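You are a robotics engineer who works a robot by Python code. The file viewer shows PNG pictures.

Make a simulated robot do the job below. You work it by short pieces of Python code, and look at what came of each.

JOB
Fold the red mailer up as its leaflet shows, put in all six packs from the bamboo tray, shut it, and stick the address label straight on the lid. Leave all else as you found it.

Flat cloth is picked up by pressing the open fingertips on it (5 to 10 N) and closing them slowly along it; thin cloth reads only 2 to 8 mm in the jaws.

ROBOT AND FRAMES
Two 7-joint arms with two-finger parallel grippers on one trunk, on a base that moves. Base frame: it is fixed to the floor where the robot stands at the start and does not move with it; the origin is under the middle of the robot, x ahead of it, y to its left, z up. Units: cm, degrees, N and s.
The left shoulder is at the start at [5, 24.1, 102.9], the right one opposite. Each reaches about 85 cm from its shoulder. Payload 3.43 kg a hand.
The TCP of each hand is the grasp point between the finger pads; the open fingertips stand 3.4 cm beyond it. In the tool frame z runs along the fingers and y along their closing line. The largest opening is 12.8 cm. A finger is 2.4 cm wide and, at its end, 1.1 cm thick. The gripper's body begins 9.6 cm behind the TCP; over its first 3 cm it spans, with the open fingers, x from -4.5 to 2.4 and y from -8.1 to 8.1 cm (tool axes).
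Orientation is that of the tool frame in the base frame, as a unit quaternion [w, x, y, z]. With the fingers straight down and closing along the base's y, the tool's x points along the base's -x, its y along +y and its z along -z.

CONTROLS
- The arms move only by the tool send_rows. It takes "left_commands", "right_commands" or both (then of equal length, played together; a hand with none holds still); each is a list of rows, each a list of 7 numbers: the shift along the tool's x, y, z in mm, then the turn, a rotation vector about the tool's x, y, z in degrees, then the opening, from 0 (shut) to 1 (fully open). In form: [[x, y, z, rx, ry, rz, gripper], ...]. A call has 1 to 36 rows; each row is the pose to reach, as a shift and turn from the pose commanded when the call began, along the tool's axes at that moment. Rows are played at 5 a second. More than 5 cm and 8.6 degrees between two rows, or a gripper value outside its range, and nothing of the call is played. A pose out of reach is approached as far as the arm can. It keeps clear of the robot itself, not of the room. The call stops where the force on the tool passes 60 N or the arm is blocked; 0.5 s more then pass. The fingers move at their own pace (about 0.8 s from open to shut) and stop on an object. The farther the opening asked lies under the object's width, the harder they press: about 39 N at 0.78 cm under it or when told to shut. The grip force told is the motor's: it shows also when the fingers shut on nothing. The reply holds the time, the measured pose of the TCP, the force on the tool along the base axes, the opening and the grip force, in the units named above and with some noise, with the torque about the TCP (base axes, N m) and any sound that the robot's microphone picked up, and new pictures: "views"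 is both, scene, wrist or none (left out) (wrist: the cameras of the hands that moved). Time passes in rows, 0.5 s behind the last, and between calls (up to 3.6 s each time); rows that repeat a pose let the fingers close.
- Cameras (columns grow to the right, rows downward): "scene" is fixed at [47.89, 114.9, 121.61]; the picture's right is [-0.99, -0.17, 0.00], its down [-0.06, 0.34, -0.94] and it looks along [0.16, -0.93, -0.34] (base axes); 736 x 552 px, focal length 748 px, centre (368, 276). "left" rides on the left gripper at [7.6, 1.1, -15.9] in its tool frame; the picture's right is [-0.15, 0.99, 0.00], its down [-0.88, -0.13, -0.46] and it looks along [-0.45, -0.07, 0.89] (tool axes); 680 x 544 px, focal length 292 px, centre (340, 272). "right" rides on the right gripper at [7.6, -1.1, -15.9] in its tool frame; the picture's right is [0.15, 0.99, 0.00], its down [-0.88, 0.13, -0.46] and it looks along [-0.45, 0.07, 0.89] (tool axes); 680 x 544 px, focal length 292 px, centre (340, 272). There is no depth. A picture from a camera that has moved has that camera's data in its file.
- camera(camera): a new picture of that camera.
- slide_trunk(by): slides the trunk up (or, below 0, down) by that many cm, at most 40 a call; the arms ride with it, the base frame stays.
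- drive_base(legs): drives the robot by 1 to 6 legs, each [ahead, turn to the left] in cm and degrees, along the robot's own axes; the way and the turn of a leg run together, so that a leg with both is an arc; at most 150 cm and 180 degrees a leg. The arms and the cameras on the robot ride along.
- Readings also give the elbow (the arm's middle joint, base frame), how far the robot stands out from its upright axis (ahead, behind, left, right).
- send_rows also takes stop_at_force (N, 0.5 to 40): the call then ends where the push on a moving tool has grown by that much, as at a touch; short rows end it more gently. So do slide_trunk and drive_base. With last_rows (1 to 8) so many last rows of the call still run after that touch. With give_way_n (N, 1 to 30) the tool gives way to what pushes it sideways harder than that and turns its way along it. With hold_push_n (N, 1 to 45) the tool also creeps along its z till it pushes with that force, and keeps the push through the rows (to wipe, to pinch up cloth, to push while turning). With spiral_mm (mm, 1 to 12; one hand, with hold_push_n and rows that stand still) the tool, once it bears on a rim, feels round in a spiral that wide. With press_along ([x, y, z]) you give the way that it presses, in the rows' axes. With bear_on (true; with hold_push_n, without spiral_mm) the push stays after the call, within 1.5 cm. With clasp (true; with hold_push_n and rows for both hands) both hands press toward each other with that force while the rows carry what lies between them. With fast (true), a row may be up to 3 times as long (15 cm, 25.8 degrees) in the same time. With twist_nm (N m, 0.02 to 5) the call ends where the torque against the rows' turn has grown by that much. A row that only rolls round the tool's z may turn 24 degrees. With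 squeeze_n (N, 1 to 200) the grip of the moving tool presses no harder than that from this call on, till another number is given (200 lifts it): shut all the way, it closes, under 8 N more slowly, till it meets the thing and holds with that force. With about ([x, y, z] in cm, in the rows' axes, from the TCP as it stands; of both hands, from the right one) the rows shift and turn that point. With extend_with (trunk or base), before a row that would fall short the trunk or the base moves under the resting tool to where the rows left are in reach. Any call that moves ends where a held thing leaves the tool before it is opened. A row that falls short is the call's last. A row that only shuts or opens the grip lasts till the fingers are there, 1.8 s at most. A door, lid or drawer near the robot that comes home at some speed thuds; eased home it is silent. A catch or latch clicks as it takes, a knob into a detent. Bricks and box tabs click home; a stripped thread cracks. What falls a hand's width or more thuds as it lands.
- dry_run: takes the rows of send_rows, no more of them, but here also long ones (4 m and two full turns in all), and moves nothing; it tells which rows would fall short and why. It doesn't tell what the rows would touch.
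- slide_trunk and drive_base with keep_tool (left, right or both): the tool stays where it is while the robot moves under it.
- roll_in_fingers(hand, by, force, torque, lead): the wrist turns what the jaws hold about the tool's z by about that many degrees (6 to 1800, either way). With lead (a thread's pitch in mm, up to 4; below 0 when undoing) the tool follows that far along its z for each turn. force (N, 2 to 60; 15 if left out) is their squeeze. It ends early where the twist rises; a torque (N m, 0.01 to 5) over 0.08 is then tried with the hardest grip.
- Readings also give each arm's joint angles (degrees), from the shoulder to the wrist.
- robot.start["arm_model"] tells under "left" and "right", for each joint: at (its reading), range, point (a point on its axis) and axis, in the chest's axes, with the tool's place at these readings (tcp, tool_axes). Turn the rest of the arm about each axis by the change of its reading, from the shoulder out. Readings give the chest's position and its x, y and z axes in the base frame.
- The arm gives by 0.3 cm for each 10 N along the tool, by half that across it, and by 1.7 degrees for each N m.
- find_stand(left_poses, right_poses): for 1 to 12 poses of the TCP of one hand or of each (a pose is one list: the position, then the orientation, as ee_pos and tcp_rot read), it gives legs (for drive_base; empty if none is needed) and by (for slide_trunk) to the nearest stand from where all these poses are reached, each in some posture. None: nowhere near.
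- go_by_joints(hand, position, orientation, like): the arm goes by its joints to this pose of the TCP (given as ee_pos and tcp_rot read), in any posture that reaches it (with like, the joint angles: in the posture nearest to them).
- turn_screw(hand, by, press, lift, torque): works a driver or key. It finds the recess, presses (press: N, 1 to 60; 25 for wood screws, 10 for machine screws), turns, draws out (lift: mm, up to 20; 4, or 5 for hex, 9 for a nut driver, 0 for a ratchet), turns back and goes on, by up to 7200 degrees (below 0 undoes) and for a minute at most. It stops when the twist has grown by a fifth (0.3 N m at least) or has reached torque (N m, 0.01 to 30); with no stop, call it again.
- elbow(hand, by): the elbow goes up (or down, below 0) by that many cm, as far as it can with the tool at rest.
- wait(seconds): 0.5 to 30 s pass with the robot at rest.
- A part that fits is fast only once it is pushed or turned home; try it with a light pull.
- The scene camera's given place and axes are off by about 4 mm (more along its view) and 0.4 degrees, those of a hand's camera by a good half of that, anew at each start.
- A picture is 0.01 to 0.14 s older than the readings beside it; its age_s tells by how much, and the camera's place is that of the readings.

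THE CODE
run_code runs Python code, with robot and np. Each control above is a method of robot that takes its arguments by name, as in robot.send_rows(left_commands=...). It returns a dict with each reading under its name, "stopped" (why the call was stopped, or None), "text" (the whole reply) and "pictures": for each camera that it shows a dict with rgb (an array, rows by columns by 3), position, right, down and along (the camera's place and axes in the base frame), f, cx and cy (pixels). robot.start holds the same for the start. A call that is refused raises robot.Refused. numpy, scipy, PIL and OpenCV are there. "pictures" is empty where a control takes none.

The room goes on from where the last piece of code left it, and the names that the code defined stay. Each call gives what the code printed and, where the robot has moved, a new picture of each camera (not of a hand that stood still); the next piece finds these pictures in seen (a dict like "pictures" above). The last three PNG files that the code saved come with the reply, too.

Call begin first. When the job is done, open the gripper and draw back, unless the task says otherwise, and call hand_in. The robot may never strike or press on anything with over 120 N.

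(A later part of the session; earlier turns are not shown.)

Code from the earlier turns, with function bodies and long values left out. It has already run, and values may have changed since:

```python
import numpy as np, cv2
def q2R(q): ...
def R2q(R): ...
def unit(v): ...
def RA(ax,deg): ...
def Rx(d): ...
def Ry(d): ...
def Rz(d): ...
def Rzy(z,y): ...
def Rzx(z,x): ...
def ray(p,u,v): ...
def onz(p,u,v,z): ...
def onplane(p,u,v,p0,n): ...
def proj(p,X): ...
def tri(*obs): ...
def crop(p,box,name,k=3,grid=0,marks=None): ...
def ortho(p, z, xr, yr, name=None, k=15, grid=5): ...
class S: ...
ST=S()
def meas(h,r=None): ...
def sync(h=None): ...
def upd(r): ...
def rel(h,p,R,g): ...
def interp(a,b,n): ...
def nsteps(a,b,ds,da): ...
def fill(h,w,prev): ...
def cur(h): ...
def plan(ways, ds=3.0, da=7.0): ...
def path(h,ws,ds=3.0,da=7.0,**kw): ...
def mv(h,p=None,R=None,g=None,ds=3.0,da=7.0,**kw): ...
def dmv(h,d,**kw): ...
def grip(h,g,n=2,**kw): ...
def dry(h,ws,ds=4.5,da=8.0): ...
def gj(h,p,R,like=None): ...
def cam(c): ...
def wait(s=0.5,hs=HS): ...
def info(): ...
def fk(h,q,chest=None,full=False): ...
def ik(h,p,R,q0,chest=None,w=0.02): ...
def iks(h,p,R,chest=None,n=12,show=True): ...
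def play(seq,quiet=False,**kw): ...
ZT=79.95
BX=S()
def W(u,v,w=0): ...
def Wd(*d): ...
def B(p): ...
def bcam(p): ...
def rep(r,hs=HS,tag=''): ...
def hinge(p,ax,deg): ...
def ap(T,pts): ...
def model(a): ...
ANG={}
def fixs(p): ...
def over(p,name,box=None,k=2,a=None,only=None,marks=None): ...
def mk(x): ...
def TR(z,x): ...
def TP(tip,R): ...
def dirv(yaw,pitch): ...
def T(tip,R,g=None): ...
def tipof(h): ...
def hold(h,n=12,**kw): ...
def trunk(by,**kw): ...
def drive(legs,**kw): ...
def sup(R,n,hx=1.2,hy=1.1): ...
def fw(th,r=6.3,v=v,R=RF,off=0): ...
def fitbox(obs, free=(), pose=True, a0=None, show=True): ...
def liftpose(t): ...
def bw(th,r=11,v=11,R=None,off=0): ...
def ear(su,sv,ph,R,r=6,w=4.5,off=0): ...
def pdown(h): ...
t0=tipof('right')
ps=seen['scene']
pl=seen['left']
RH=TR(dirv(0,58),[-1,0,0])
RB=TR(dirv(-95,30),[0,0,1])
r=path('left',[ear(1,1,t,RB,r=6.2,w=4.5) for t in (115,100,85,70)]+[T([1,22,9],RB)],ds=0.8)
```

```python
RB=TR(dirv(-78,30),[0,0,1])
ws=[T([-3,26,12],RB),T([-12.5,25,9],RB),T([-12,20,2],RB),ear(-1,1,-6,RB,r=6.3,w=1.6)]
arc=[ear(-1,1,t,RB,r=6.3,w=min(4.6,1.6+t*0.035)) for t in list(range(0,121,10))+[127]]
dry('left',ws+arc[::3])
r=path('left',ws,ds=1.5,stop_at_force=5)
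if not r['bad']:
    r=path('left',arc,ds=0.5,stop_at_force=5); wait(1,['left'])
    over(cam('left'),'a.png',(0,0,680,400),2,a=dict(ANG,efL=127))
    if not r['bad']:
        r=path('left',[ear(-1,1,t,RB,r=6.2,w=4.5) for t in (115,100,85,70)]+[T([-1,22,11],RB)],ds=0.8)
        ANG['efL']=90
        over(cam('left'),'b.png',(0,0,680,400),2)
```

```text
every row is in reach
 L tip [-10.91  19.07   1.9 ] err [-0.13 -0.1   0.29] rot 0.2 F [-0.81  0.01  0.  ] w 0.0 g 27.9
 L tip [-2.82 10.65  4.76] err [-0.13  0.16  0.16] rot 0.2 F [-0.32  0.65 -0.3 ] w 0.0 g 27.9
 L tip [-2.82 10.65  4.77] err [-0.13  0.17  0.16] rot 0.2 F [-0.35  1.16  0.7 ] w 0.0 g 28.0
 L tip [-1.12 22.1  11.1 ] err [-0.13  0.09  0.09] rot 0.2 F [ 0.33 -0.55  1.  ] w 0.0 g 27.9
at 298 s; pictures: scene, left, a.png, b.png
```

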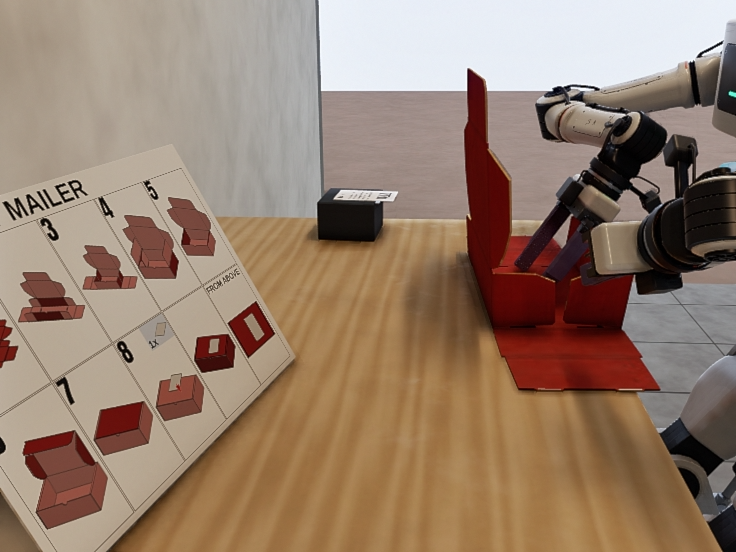

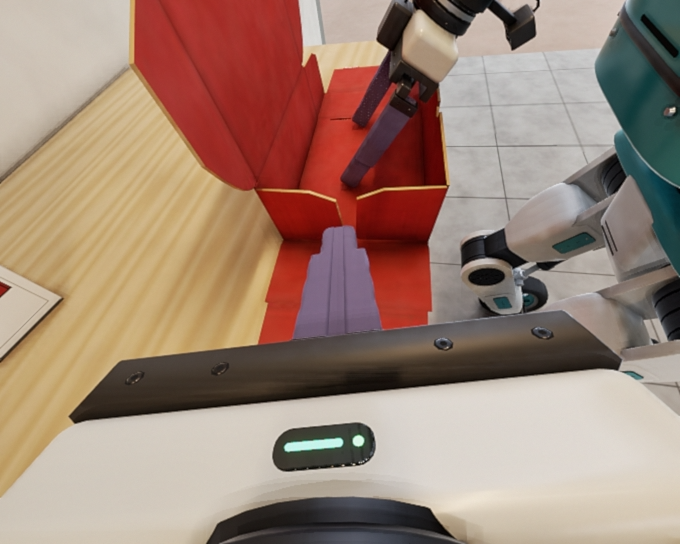

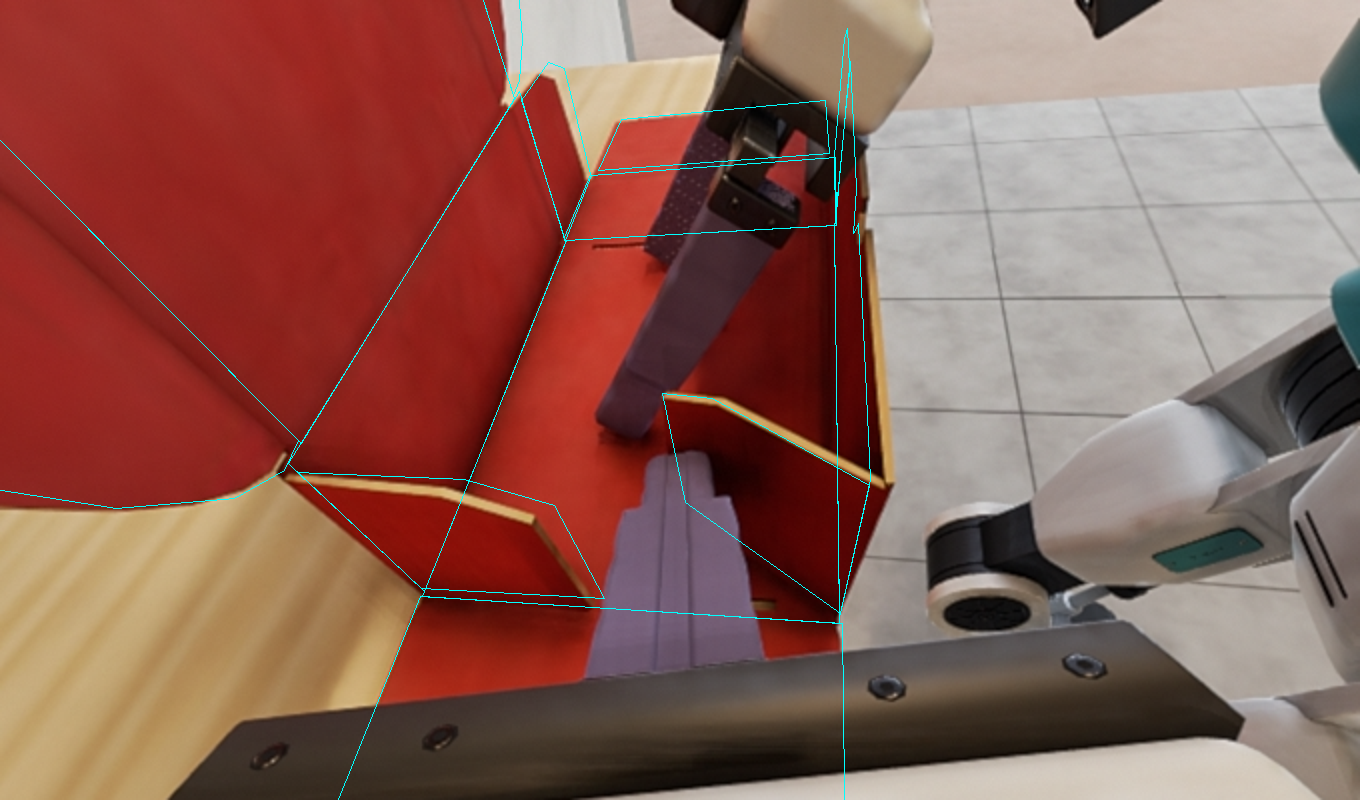

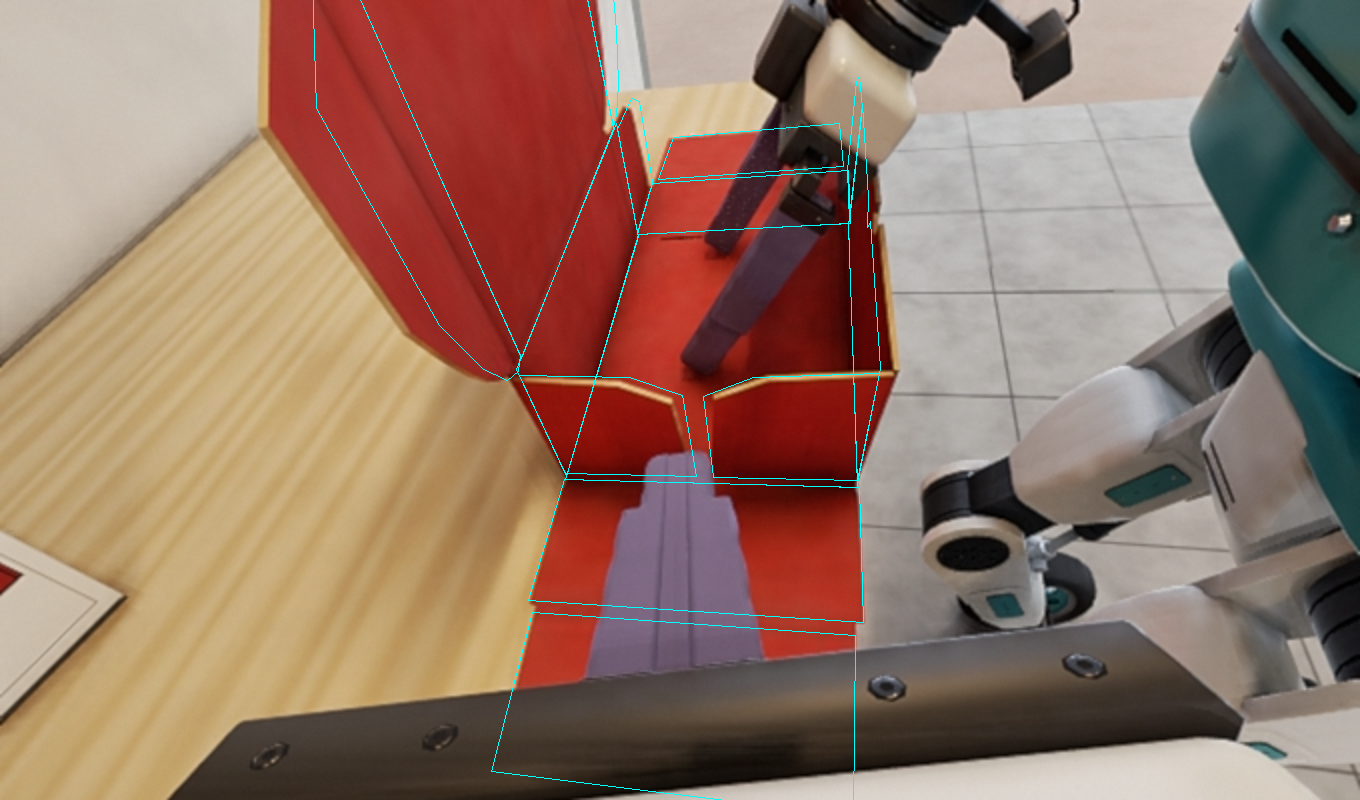

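```python
ANG.update(f=88,b=88,efL=89,ebL=88)
sync('right'); dmv('right',[0,0,2.5],ds=0.7); sync('right')
RH=TR(dirv(0,58),[-1,0,0])
r=path('right',[T([0,-3,13],RH),T([-2,-22,16],TR(dirv(20,75),[-1,0,0]),0)],ds=2)
wsl=[T([-2,24,15],TR(dirv(-70,70),[0,-1,0]),0.5),T([-2,14,15],TR(dirv(-20,80),[-0.7,-0.7,0]),1),T([0.5,3,13],RH,1),T([1.5,3,2.5],RH,1)]
dry('left',wsl)
RR=TR(dirv(98,30),[0,0,1])
wsr=[T([-2,-28,16],TR(dirv(60,80),[-0.7,0.7,0]),0),T([0,-28,14],TR(dirv(90,65),[0,1,0]),0),T([4,-26,12],RR),T([12,-25,9],RR),T([12,-20,2.2],RR)]
dry('right',wsr); info()
```

```text
R tip [ 1.67 -2.94  2.26] err [ 0.13 -0.04 -1.1 ] rot 1.2 F [-0.53  0.57  0.2 ] w 12.81 g 0.2
 R tip [ -2.15 -22.06  15.83] err [-0.16 -0.09 -0.17] rot 0.4 F [-0.64  0.49  0.  ] w 0.0 g 30.1
every row is in reach
every row is in reach
clock 302.5
left_joint angles [72.5, 93.4, -86.4, 114.8, -32.9, 52.3, -83.2]
left_elbow [0.25, 56.03, 111.1]
right_joint angles [96.0, 60.6, -73.3, 128.9, 95.1, -94.5, 67.2]
right_elbow [26.07, -47.73, 113.68]
trunk travel left (down, up) [-28.1, 12.0]
robot x, y, heading [-0.13, 0.36, 5.1]
chest position [-0.07, 0.3, 111.25]
stands out [42.6, 28.0, 60.9, 56.5]
at 303 s; pictures: scene, right
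```

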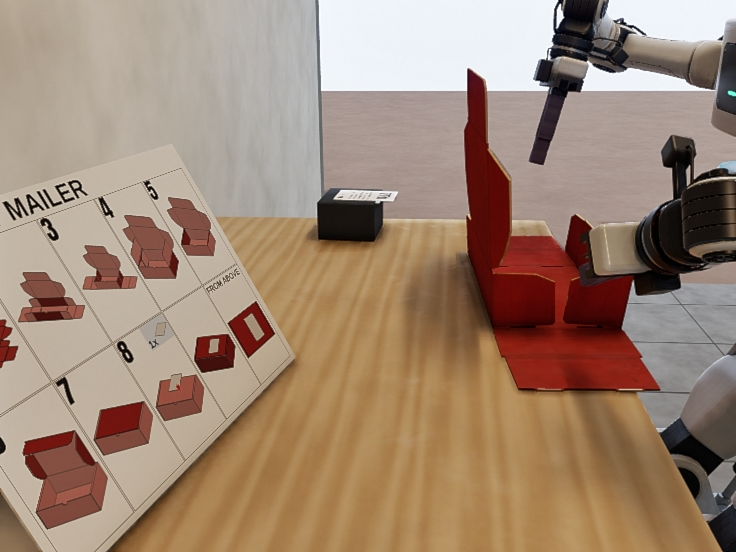

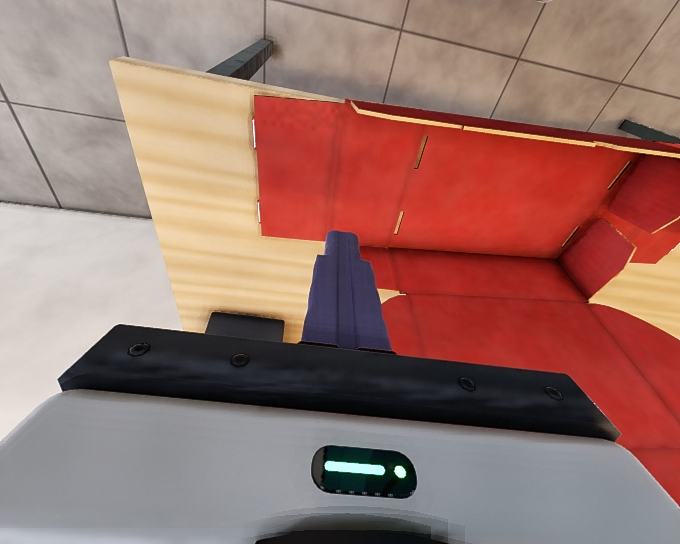

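```python
r=path('right',wsr[:3],ds=2.5)
r=path('left',wsl,ds=2)
r=path('left',[T([1.5,3,0.3],RH,1)],ds=0.3,stop_at_force=4)
hold('left',25,press_along=pdown('left'))
info()
pr=cam('right'); over(pr,'a.png',(0,0,680,400),2)
```

```text
R tip [  3.96 -26.21  11.94] err [-0.03 -0.23 -0.08] rot 0.5 F [ 0.46 -0.36  0.4 ] w 0.0 g 30.8
 L tip [1.15 3.17 2.6 ] err [-0.37  0.13  0.1 ] rot 0.2 F [-0.19  0.13 -0.1 ] w 12.81 g 0.1
 L tip [1.4  3.05 0.99] err [-0.11  0.04  0.69] rot 0.1 F [-0.37  0.25  0.8 ] w 12.81 g 0.0
   !! stopped in row 8 (left hand): the force on the tool changed by as much as was asked; the commanded pose now lies on the row's line, as far along as the tool got
 L tip [1.22 3.02 1.06] err [-0.22 -0.05  0.04] rot 0.9 F [-1.85  3.57 24.9 ] w 12.81 g 0.0
clock 317.7
left_joint angles [89.1, 18.4, -105.9, 126.1, -130.8, 90.6, -65.5]
left_elbow [32.22, 35.41, 110.62]
right_joint angles [72.0, 63.5, -74.8, 74.6, 142.9, -88.3, 87.4]
right_elbow [24.47, -48.92, 107.09]
trunk travel left (down, up) [-28.5, 11.6]
robot x, y, heading [-0.13, 0.36, 5.1]
chest position [-0.08, 0.34, 111.38]
stands out [54.9, 28.0, 38.5, 57.1]
at 318 s; pictures: scene, right, left, a.png
```

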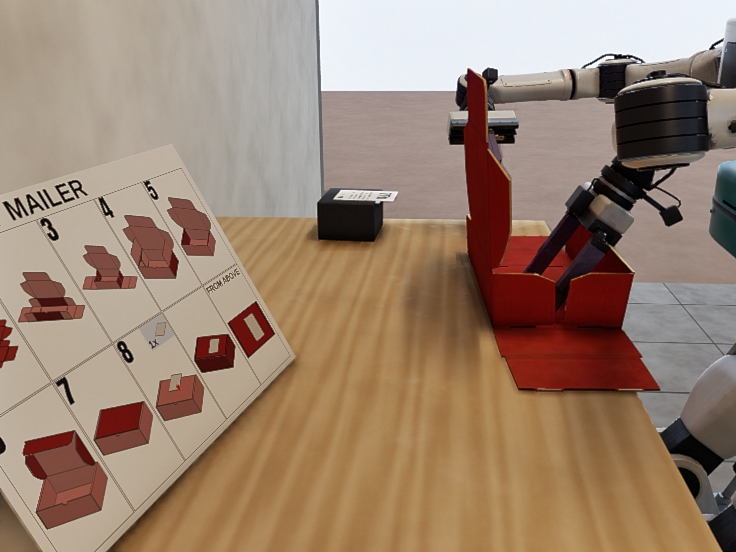

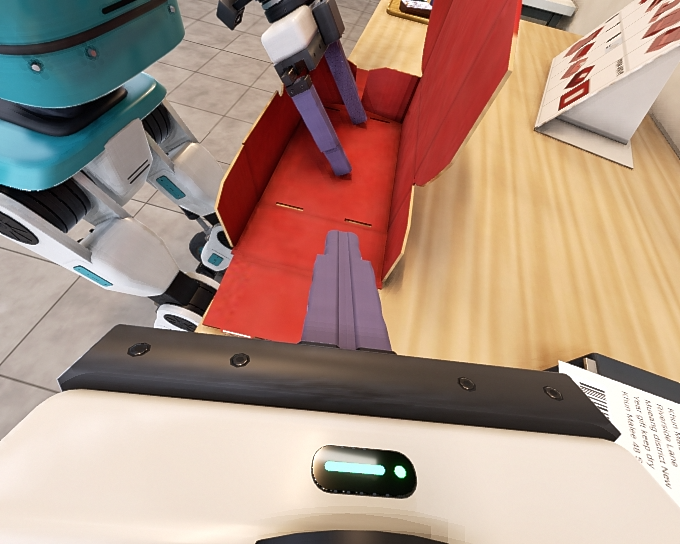

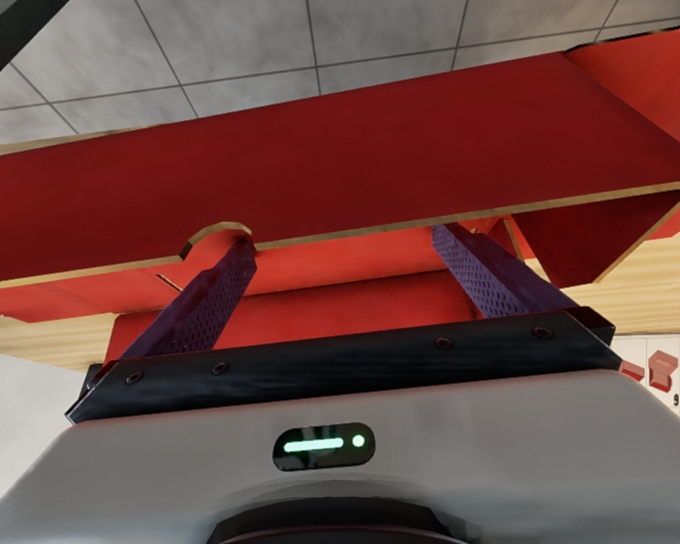

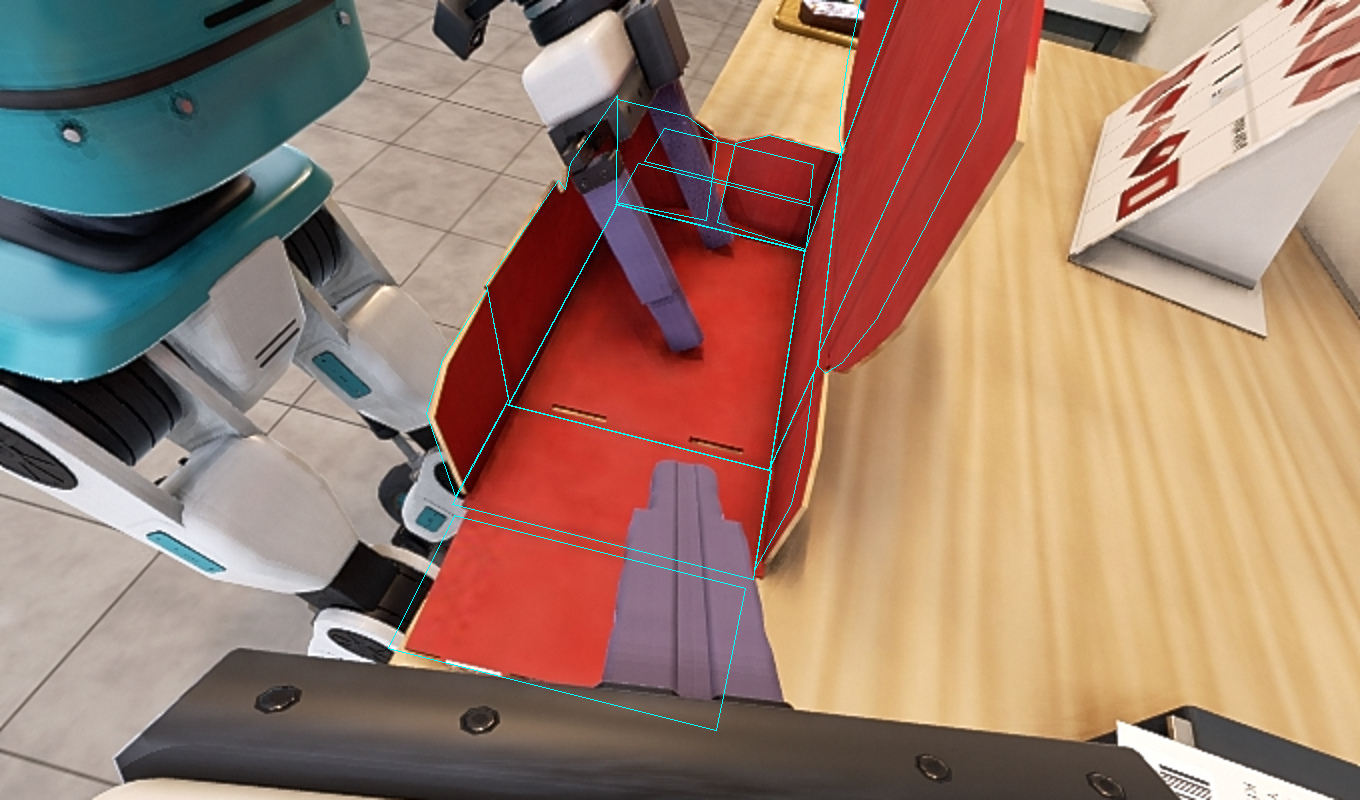

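```python
ps=seen['scene']
fitbox([(pr,580/2,412/2,(-4.6,-12.72,.25)),(pr,716/2,444/2,(4.6,-12.72,.25)),(pr,406/2,649/2,(-8.1,-30.4,.25)),(ps,516,388.5,(8.1,30.4,.25)),(ps,660,389,(-8.1,30.4,.25))])
RR=TR(dirv(100,30),[0,0,1])
ws=[T([8,-27,12],RR),T([12.2,-24.5,9],RR),T([12.2,-20,2.2],RR),ear(1,-1,-8,RR,r=6.3,w=1.7)]
arc=[ear(1,-1,t,RR if t<90 else TR(dirv(95,30),[0,0,1]),r=6.3,w=min(4.6,1.7+t*0.035)) for t in list(range(0,121,10))+[128]]
dry('right',ws+arc[::3])
r=path('right',ws,ds=1.5,stop_at_force=5)
if not r['bad']:
    r=path('right',arc,ds=0.5,stop_at_force=5); wait(1,['right'])
    over(cam('right'),'a.png',(0,0,680,400),2,a=dict(ANG,ebR=128))
    if not r['bad']:
        r=path('right',[ear(1,-1,t,RR,r=6.2,w=4.5) for t in (115,100,85,70)]+[T([1,-22,11],RR)],ds=0.8)
        ANG['ebR']=90
        over(cam('right'),'b.png',(0,0,680,400),2)
```

```text
o [40.63  5.54 79.95] yaw 8.25 {} res [ 0.1  0.5  1.   1.  -0.6 -0.7  1.   0.2 -0.6  0.6]
every row is in reach
 R tip [ 10.92 -19.03   1.5 ] err [-0.03  0.05 -0.21] rot 0.3 F [-0.01 -0.1   0.5 ] w 0.0 g 30.4
 R tip [  2.66 -10.47   4.52] err [-0.13 -0.16 -0.1 ] rot 0.7 F [ 0.42 -0.57  0.3 ] w 0.0 g 30.1
 R tip [  2.64 -10.44   4.52] err [-0.14 -0.14 -0.1 ] rot 0.7 F [-0.   -2.12 -0.2 ] w 0.0 g 30.1
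 R tip [  1.01 -21.98  10.93] err [-0.02  0.01 -0.07] rot 0.4 F [ 0.75  0.3  -0.8 ] w 0.0 g 30.4
at 341 s; pictures: scene, right, a.png, b.png
```

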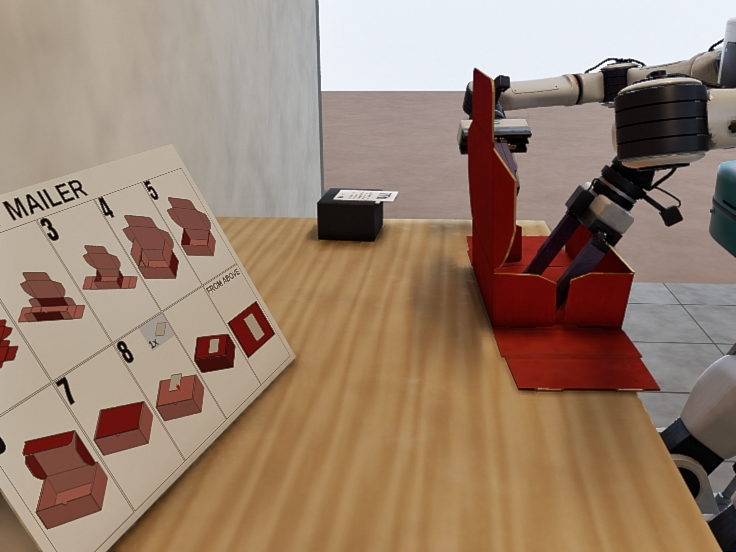

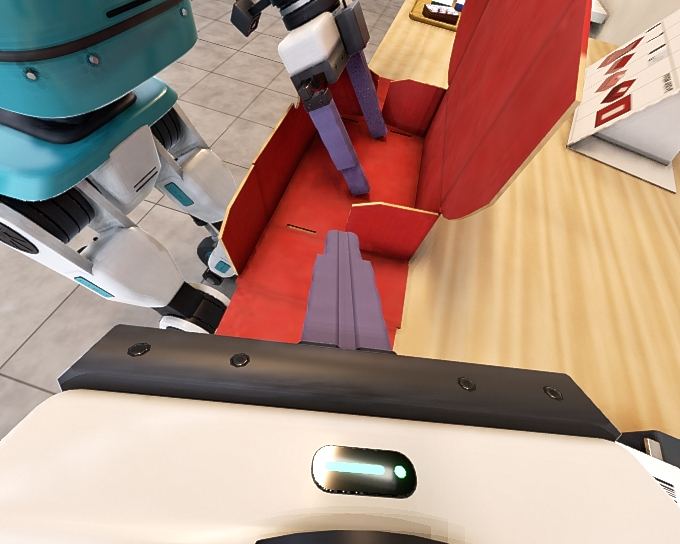

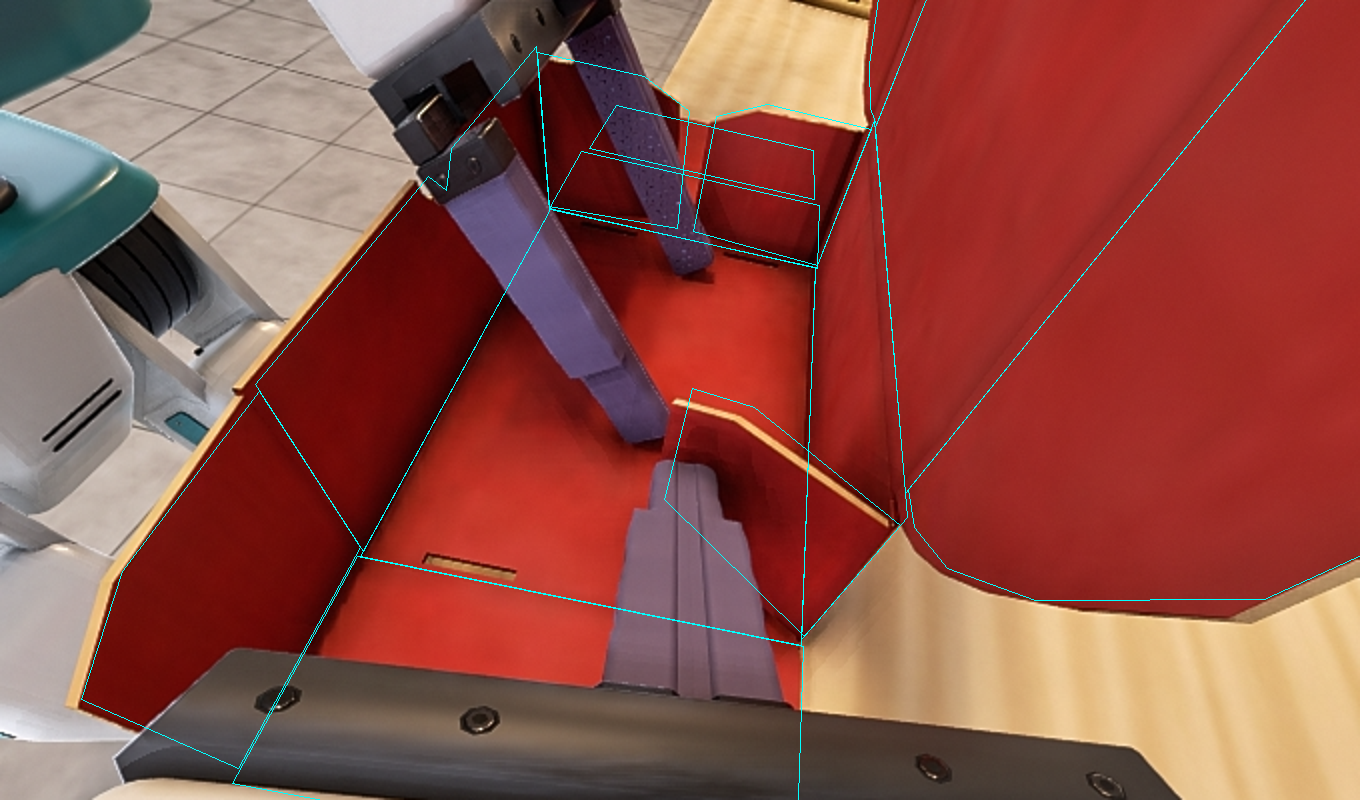

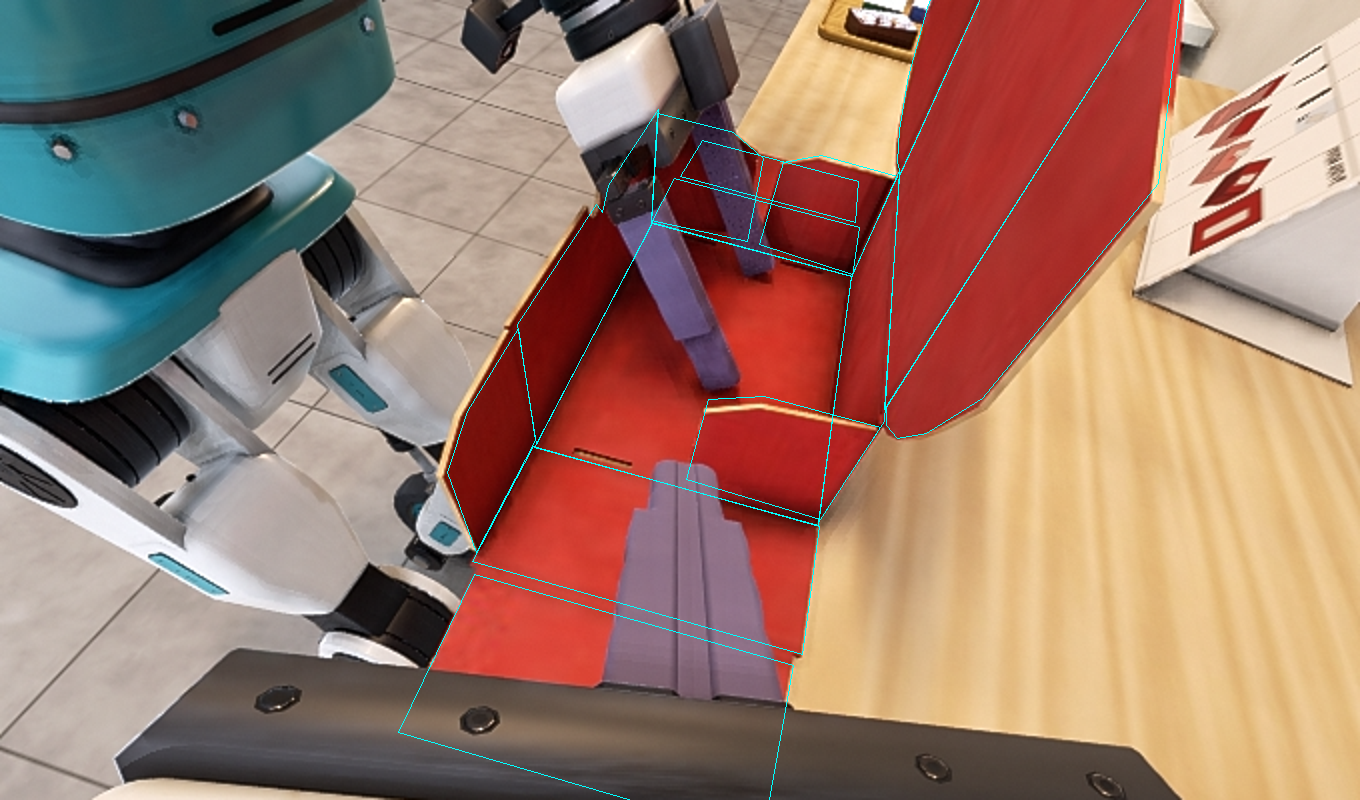

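```python
ANG.update(ebR=87,b=90)
RR=TR(dirv(78,30),[0,0,1])
ws=[T([-3,-26,12],RR),T([-12.5,-25,9],RR),T([-12.3,-20,2],RR),ear(-1,-1,-8,RR,r=6.3,w=1.6)]
arc=[ear(-1,-1,t,RR,r=6.3,w=min(4.6,1.6+t*0.035)) for t in list(range(0,121,10))+[129]]
dry('right',ws+arc[::3])
r=path('right',ws,ds=1.5,stop_at_force=5)
if not r['bad']:
    r=path('right',arc,ds=0.5,stop_at_force=5); wait(1,['right'])
    if not r['bad']:
        r=path('right',[ear(-1,-1,t,RR,r=6.2,w=4.5) for t in (115,100,85,70)]+[T([-1,-22,12],TR(dirv(88,35),[0,0,1]))],ds=0.8)
        ANG['efR']=89
        over(cam('right'),'b.png',(0,0,680,400),2)
```

```text
every row is in reach
 R tip [-10.87 -19.23   1.42] err [ 0.09 -0.14 -0.2 ] rot 0.5 F [ 0.74  0.2  -0.1 ] w 0.0 g 30.5
 R tip [ -2.85 -10.21   4.62] err [-0.09  0.05  0.  ] rot 0.5 F [-0.17 -1.19  0.6 ] w 0.0 g 30.0
 R tip [ -2.85 -10.21   4.61] err [-0.08  0.05 -0.01] rot 0.4 F [ 0.21 -0.64  0.9 ] w 0.0 g 30.2
 R tip [ -1.09 -21.86  12.04] err [-0.14  0.11  0.03] rot 0.6 F [-0.15  0.33 -0.2 ] w 0.0 g 30.2
at 367 s; pictures: scene, right, b.png
```

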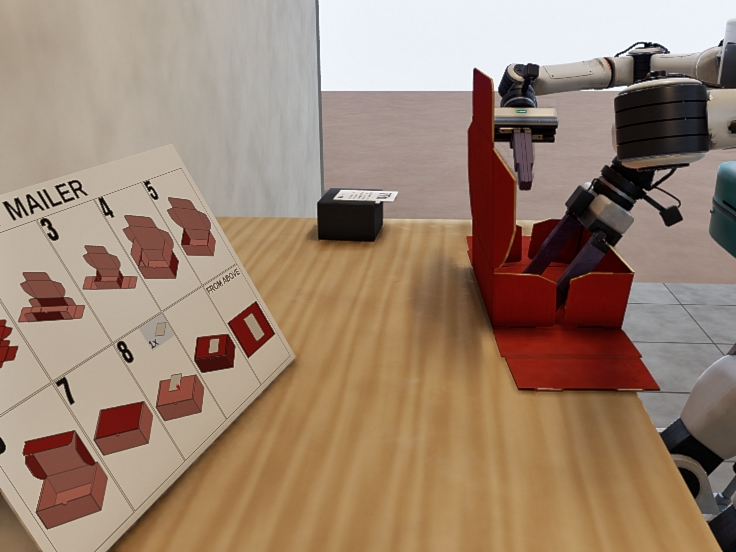

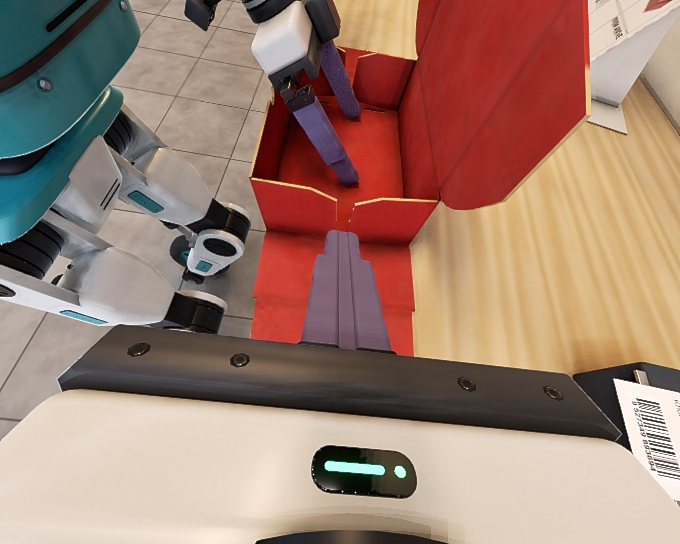

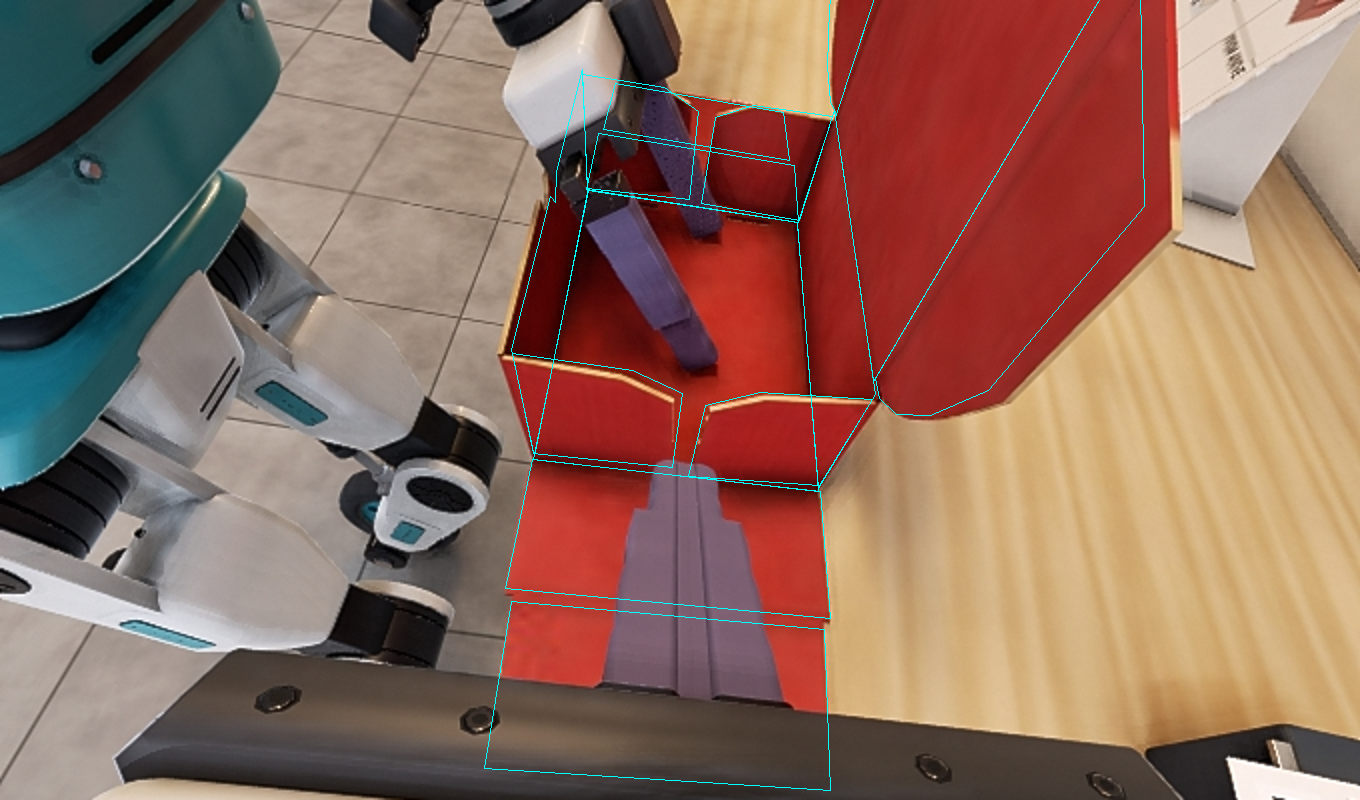

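```python
RP=TR(dirv(90,15),[0,0,1])
def rotb(tip,R,p0,ax,deg,g=None):
    Rr=RA(ax,deg); Rw=Rz(BX.yaw)@Rr@Rz(-BX.yaw)
    return T(np.array(p0,float)+Rr@(np.array(tip,float)-p0),Rw@R,g)
tp=[8.85,-9.7,12.3]; h0=[8.8,0,8.65]
ws=[T([3,-25,14],RP,0.3),T([8.85,-23,15.5],RP,0.3),T(tp,RP,0.3)]
dry('right',ws+[rotb(tp,RP,h0,[0,1,0],a) for a in (20,40,58)])
r=path('right',ws[:2],ds=1.5)
over(cam('right'),'a.png',(0,0,680,400),2,marks=[tp])
```

```text
every row is in reach
 R tip [  8.79 -23.14  15.37] err [-0.06 -0.15 -0.14] rot 0.3 F [ 0.07 -0.21  0.6 ] w 3.79 g 0.0
at 369 s; pictures: scene, right, a.png
```

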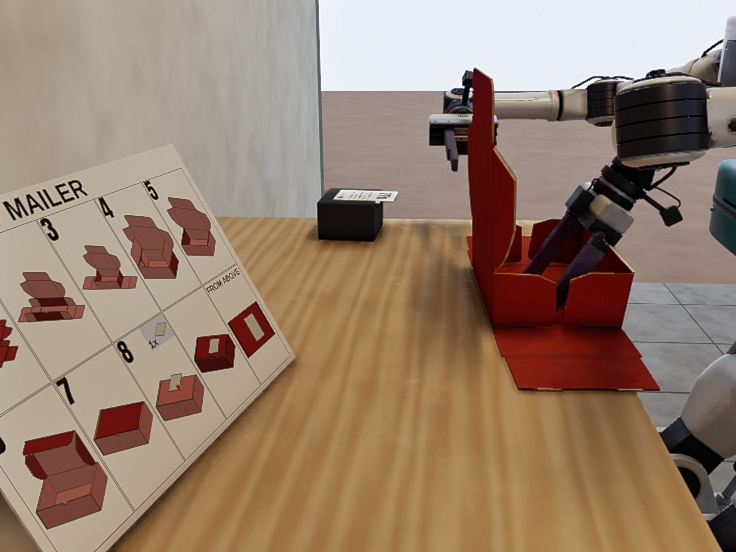

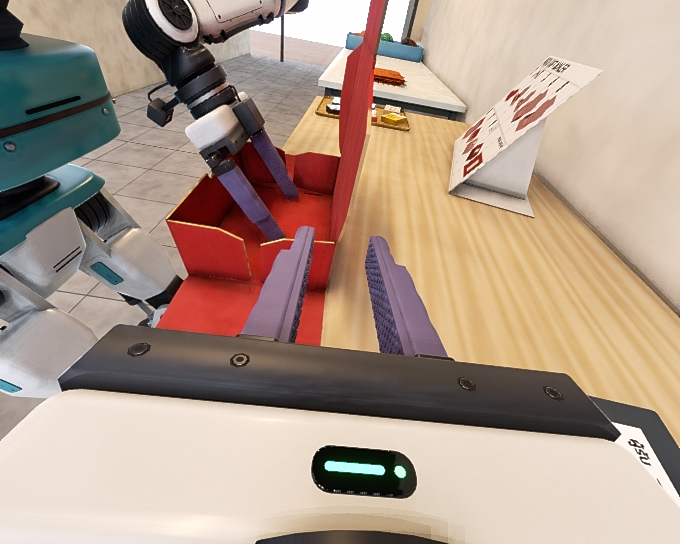

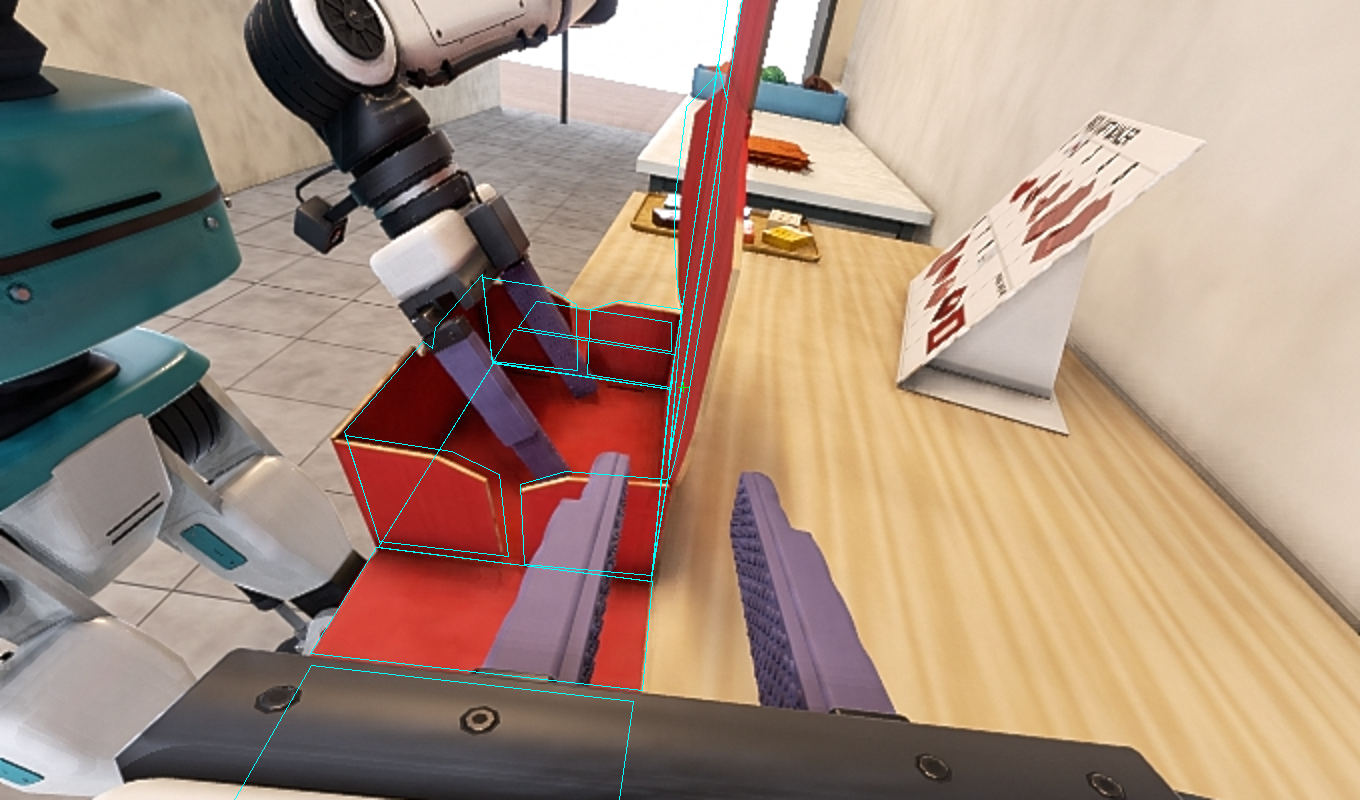

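```python
r=path('right',[T(tp,RP,0.3)],ds=1,stop_at_force=4)
if not r['bad']:
    grip('right',0,6,squeeze_n=28)
    r=path('right',[rotb(tp,RP,h0,[0,1,0],a) for a in range(5,60,5)]+[rotb(tp,RP,h0,[0,1,0],58)],ds=0.5,da=3,stop_at_force=14); wait(1)
    over(cam('scene'),'a.png',(300,50,700,410),3,a=dict(ANG,lid=-58))
    if not r['bad']:
        r=path('right',[rotb(tp,RP,h0,[0,1,0],a) for a in range(55,24,-5)],ds=0.5,da=3,stop_at_force=14)
        grip('right',0.3,3,squeeze_n=200)
        p,R=ST.cmd['right']; mv('right',p-14*R[:,2],ds=1.5)
        ANG['lid']=-25
        over(cam('scene'),'b.png',(300,50,700,410),3); over(cam('right'),'c.png',(0,0,680,400),2)
```

```text
R tip [ 8.89 -9.79 12.26] err [ 0.02 -0.09 -0.05] rot 0.5 F [ 0.25 -1.05  0.2 ] w 3.79 g 0.0
 R tip [ 8.86 -9.82 12.24] err [ 0.01 -0.12 -0.07] rot 0.5 F [ 0.69 -0.81 -0.1 ] w 0.26 g 23.7
 R tip [11.94 -9.86 10.47] err [ 0.02 -0.16 -0.06] rot 0.9 F [ 3.08 -2.47 -0.1 ] w 0.25 g 24.5
 L tip [0.97 2.64 1.05] err [ 0.03 -0.03  0.  ] rot 0.1 F [-2.09  0.91 25.  ] w 12.81 g 0.0
 R tip [11.94 -9.86 10.47] err [ 0.02 -0.16 -0.06] rot 0.9 F [ 3.05 -1.25  0.1 ] w 0.25 g 24.3
 R tip [10.46 -9.82 11.94] err [ 0.07 -0.11  0.01] rot 0.2 F [-0.87 -1.09  1.  ] w 0.25 g 24.1
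 R tip [10.45 -9.81 11.94] err [ 0.06 -0.11  0.01] rot 0.3 F [-0.21 -0.07  1.1 ] w 3.86 g 0.0
 R tip [ 11.87 -23.26  15.39] err [-0.03 -0.04  0.16] rot 0.3 F [-0.61 -0.01  0.  ] w 3.86 g 0.1
at 391 s; pictures: scene, right, a.png, b.png, c.png
```

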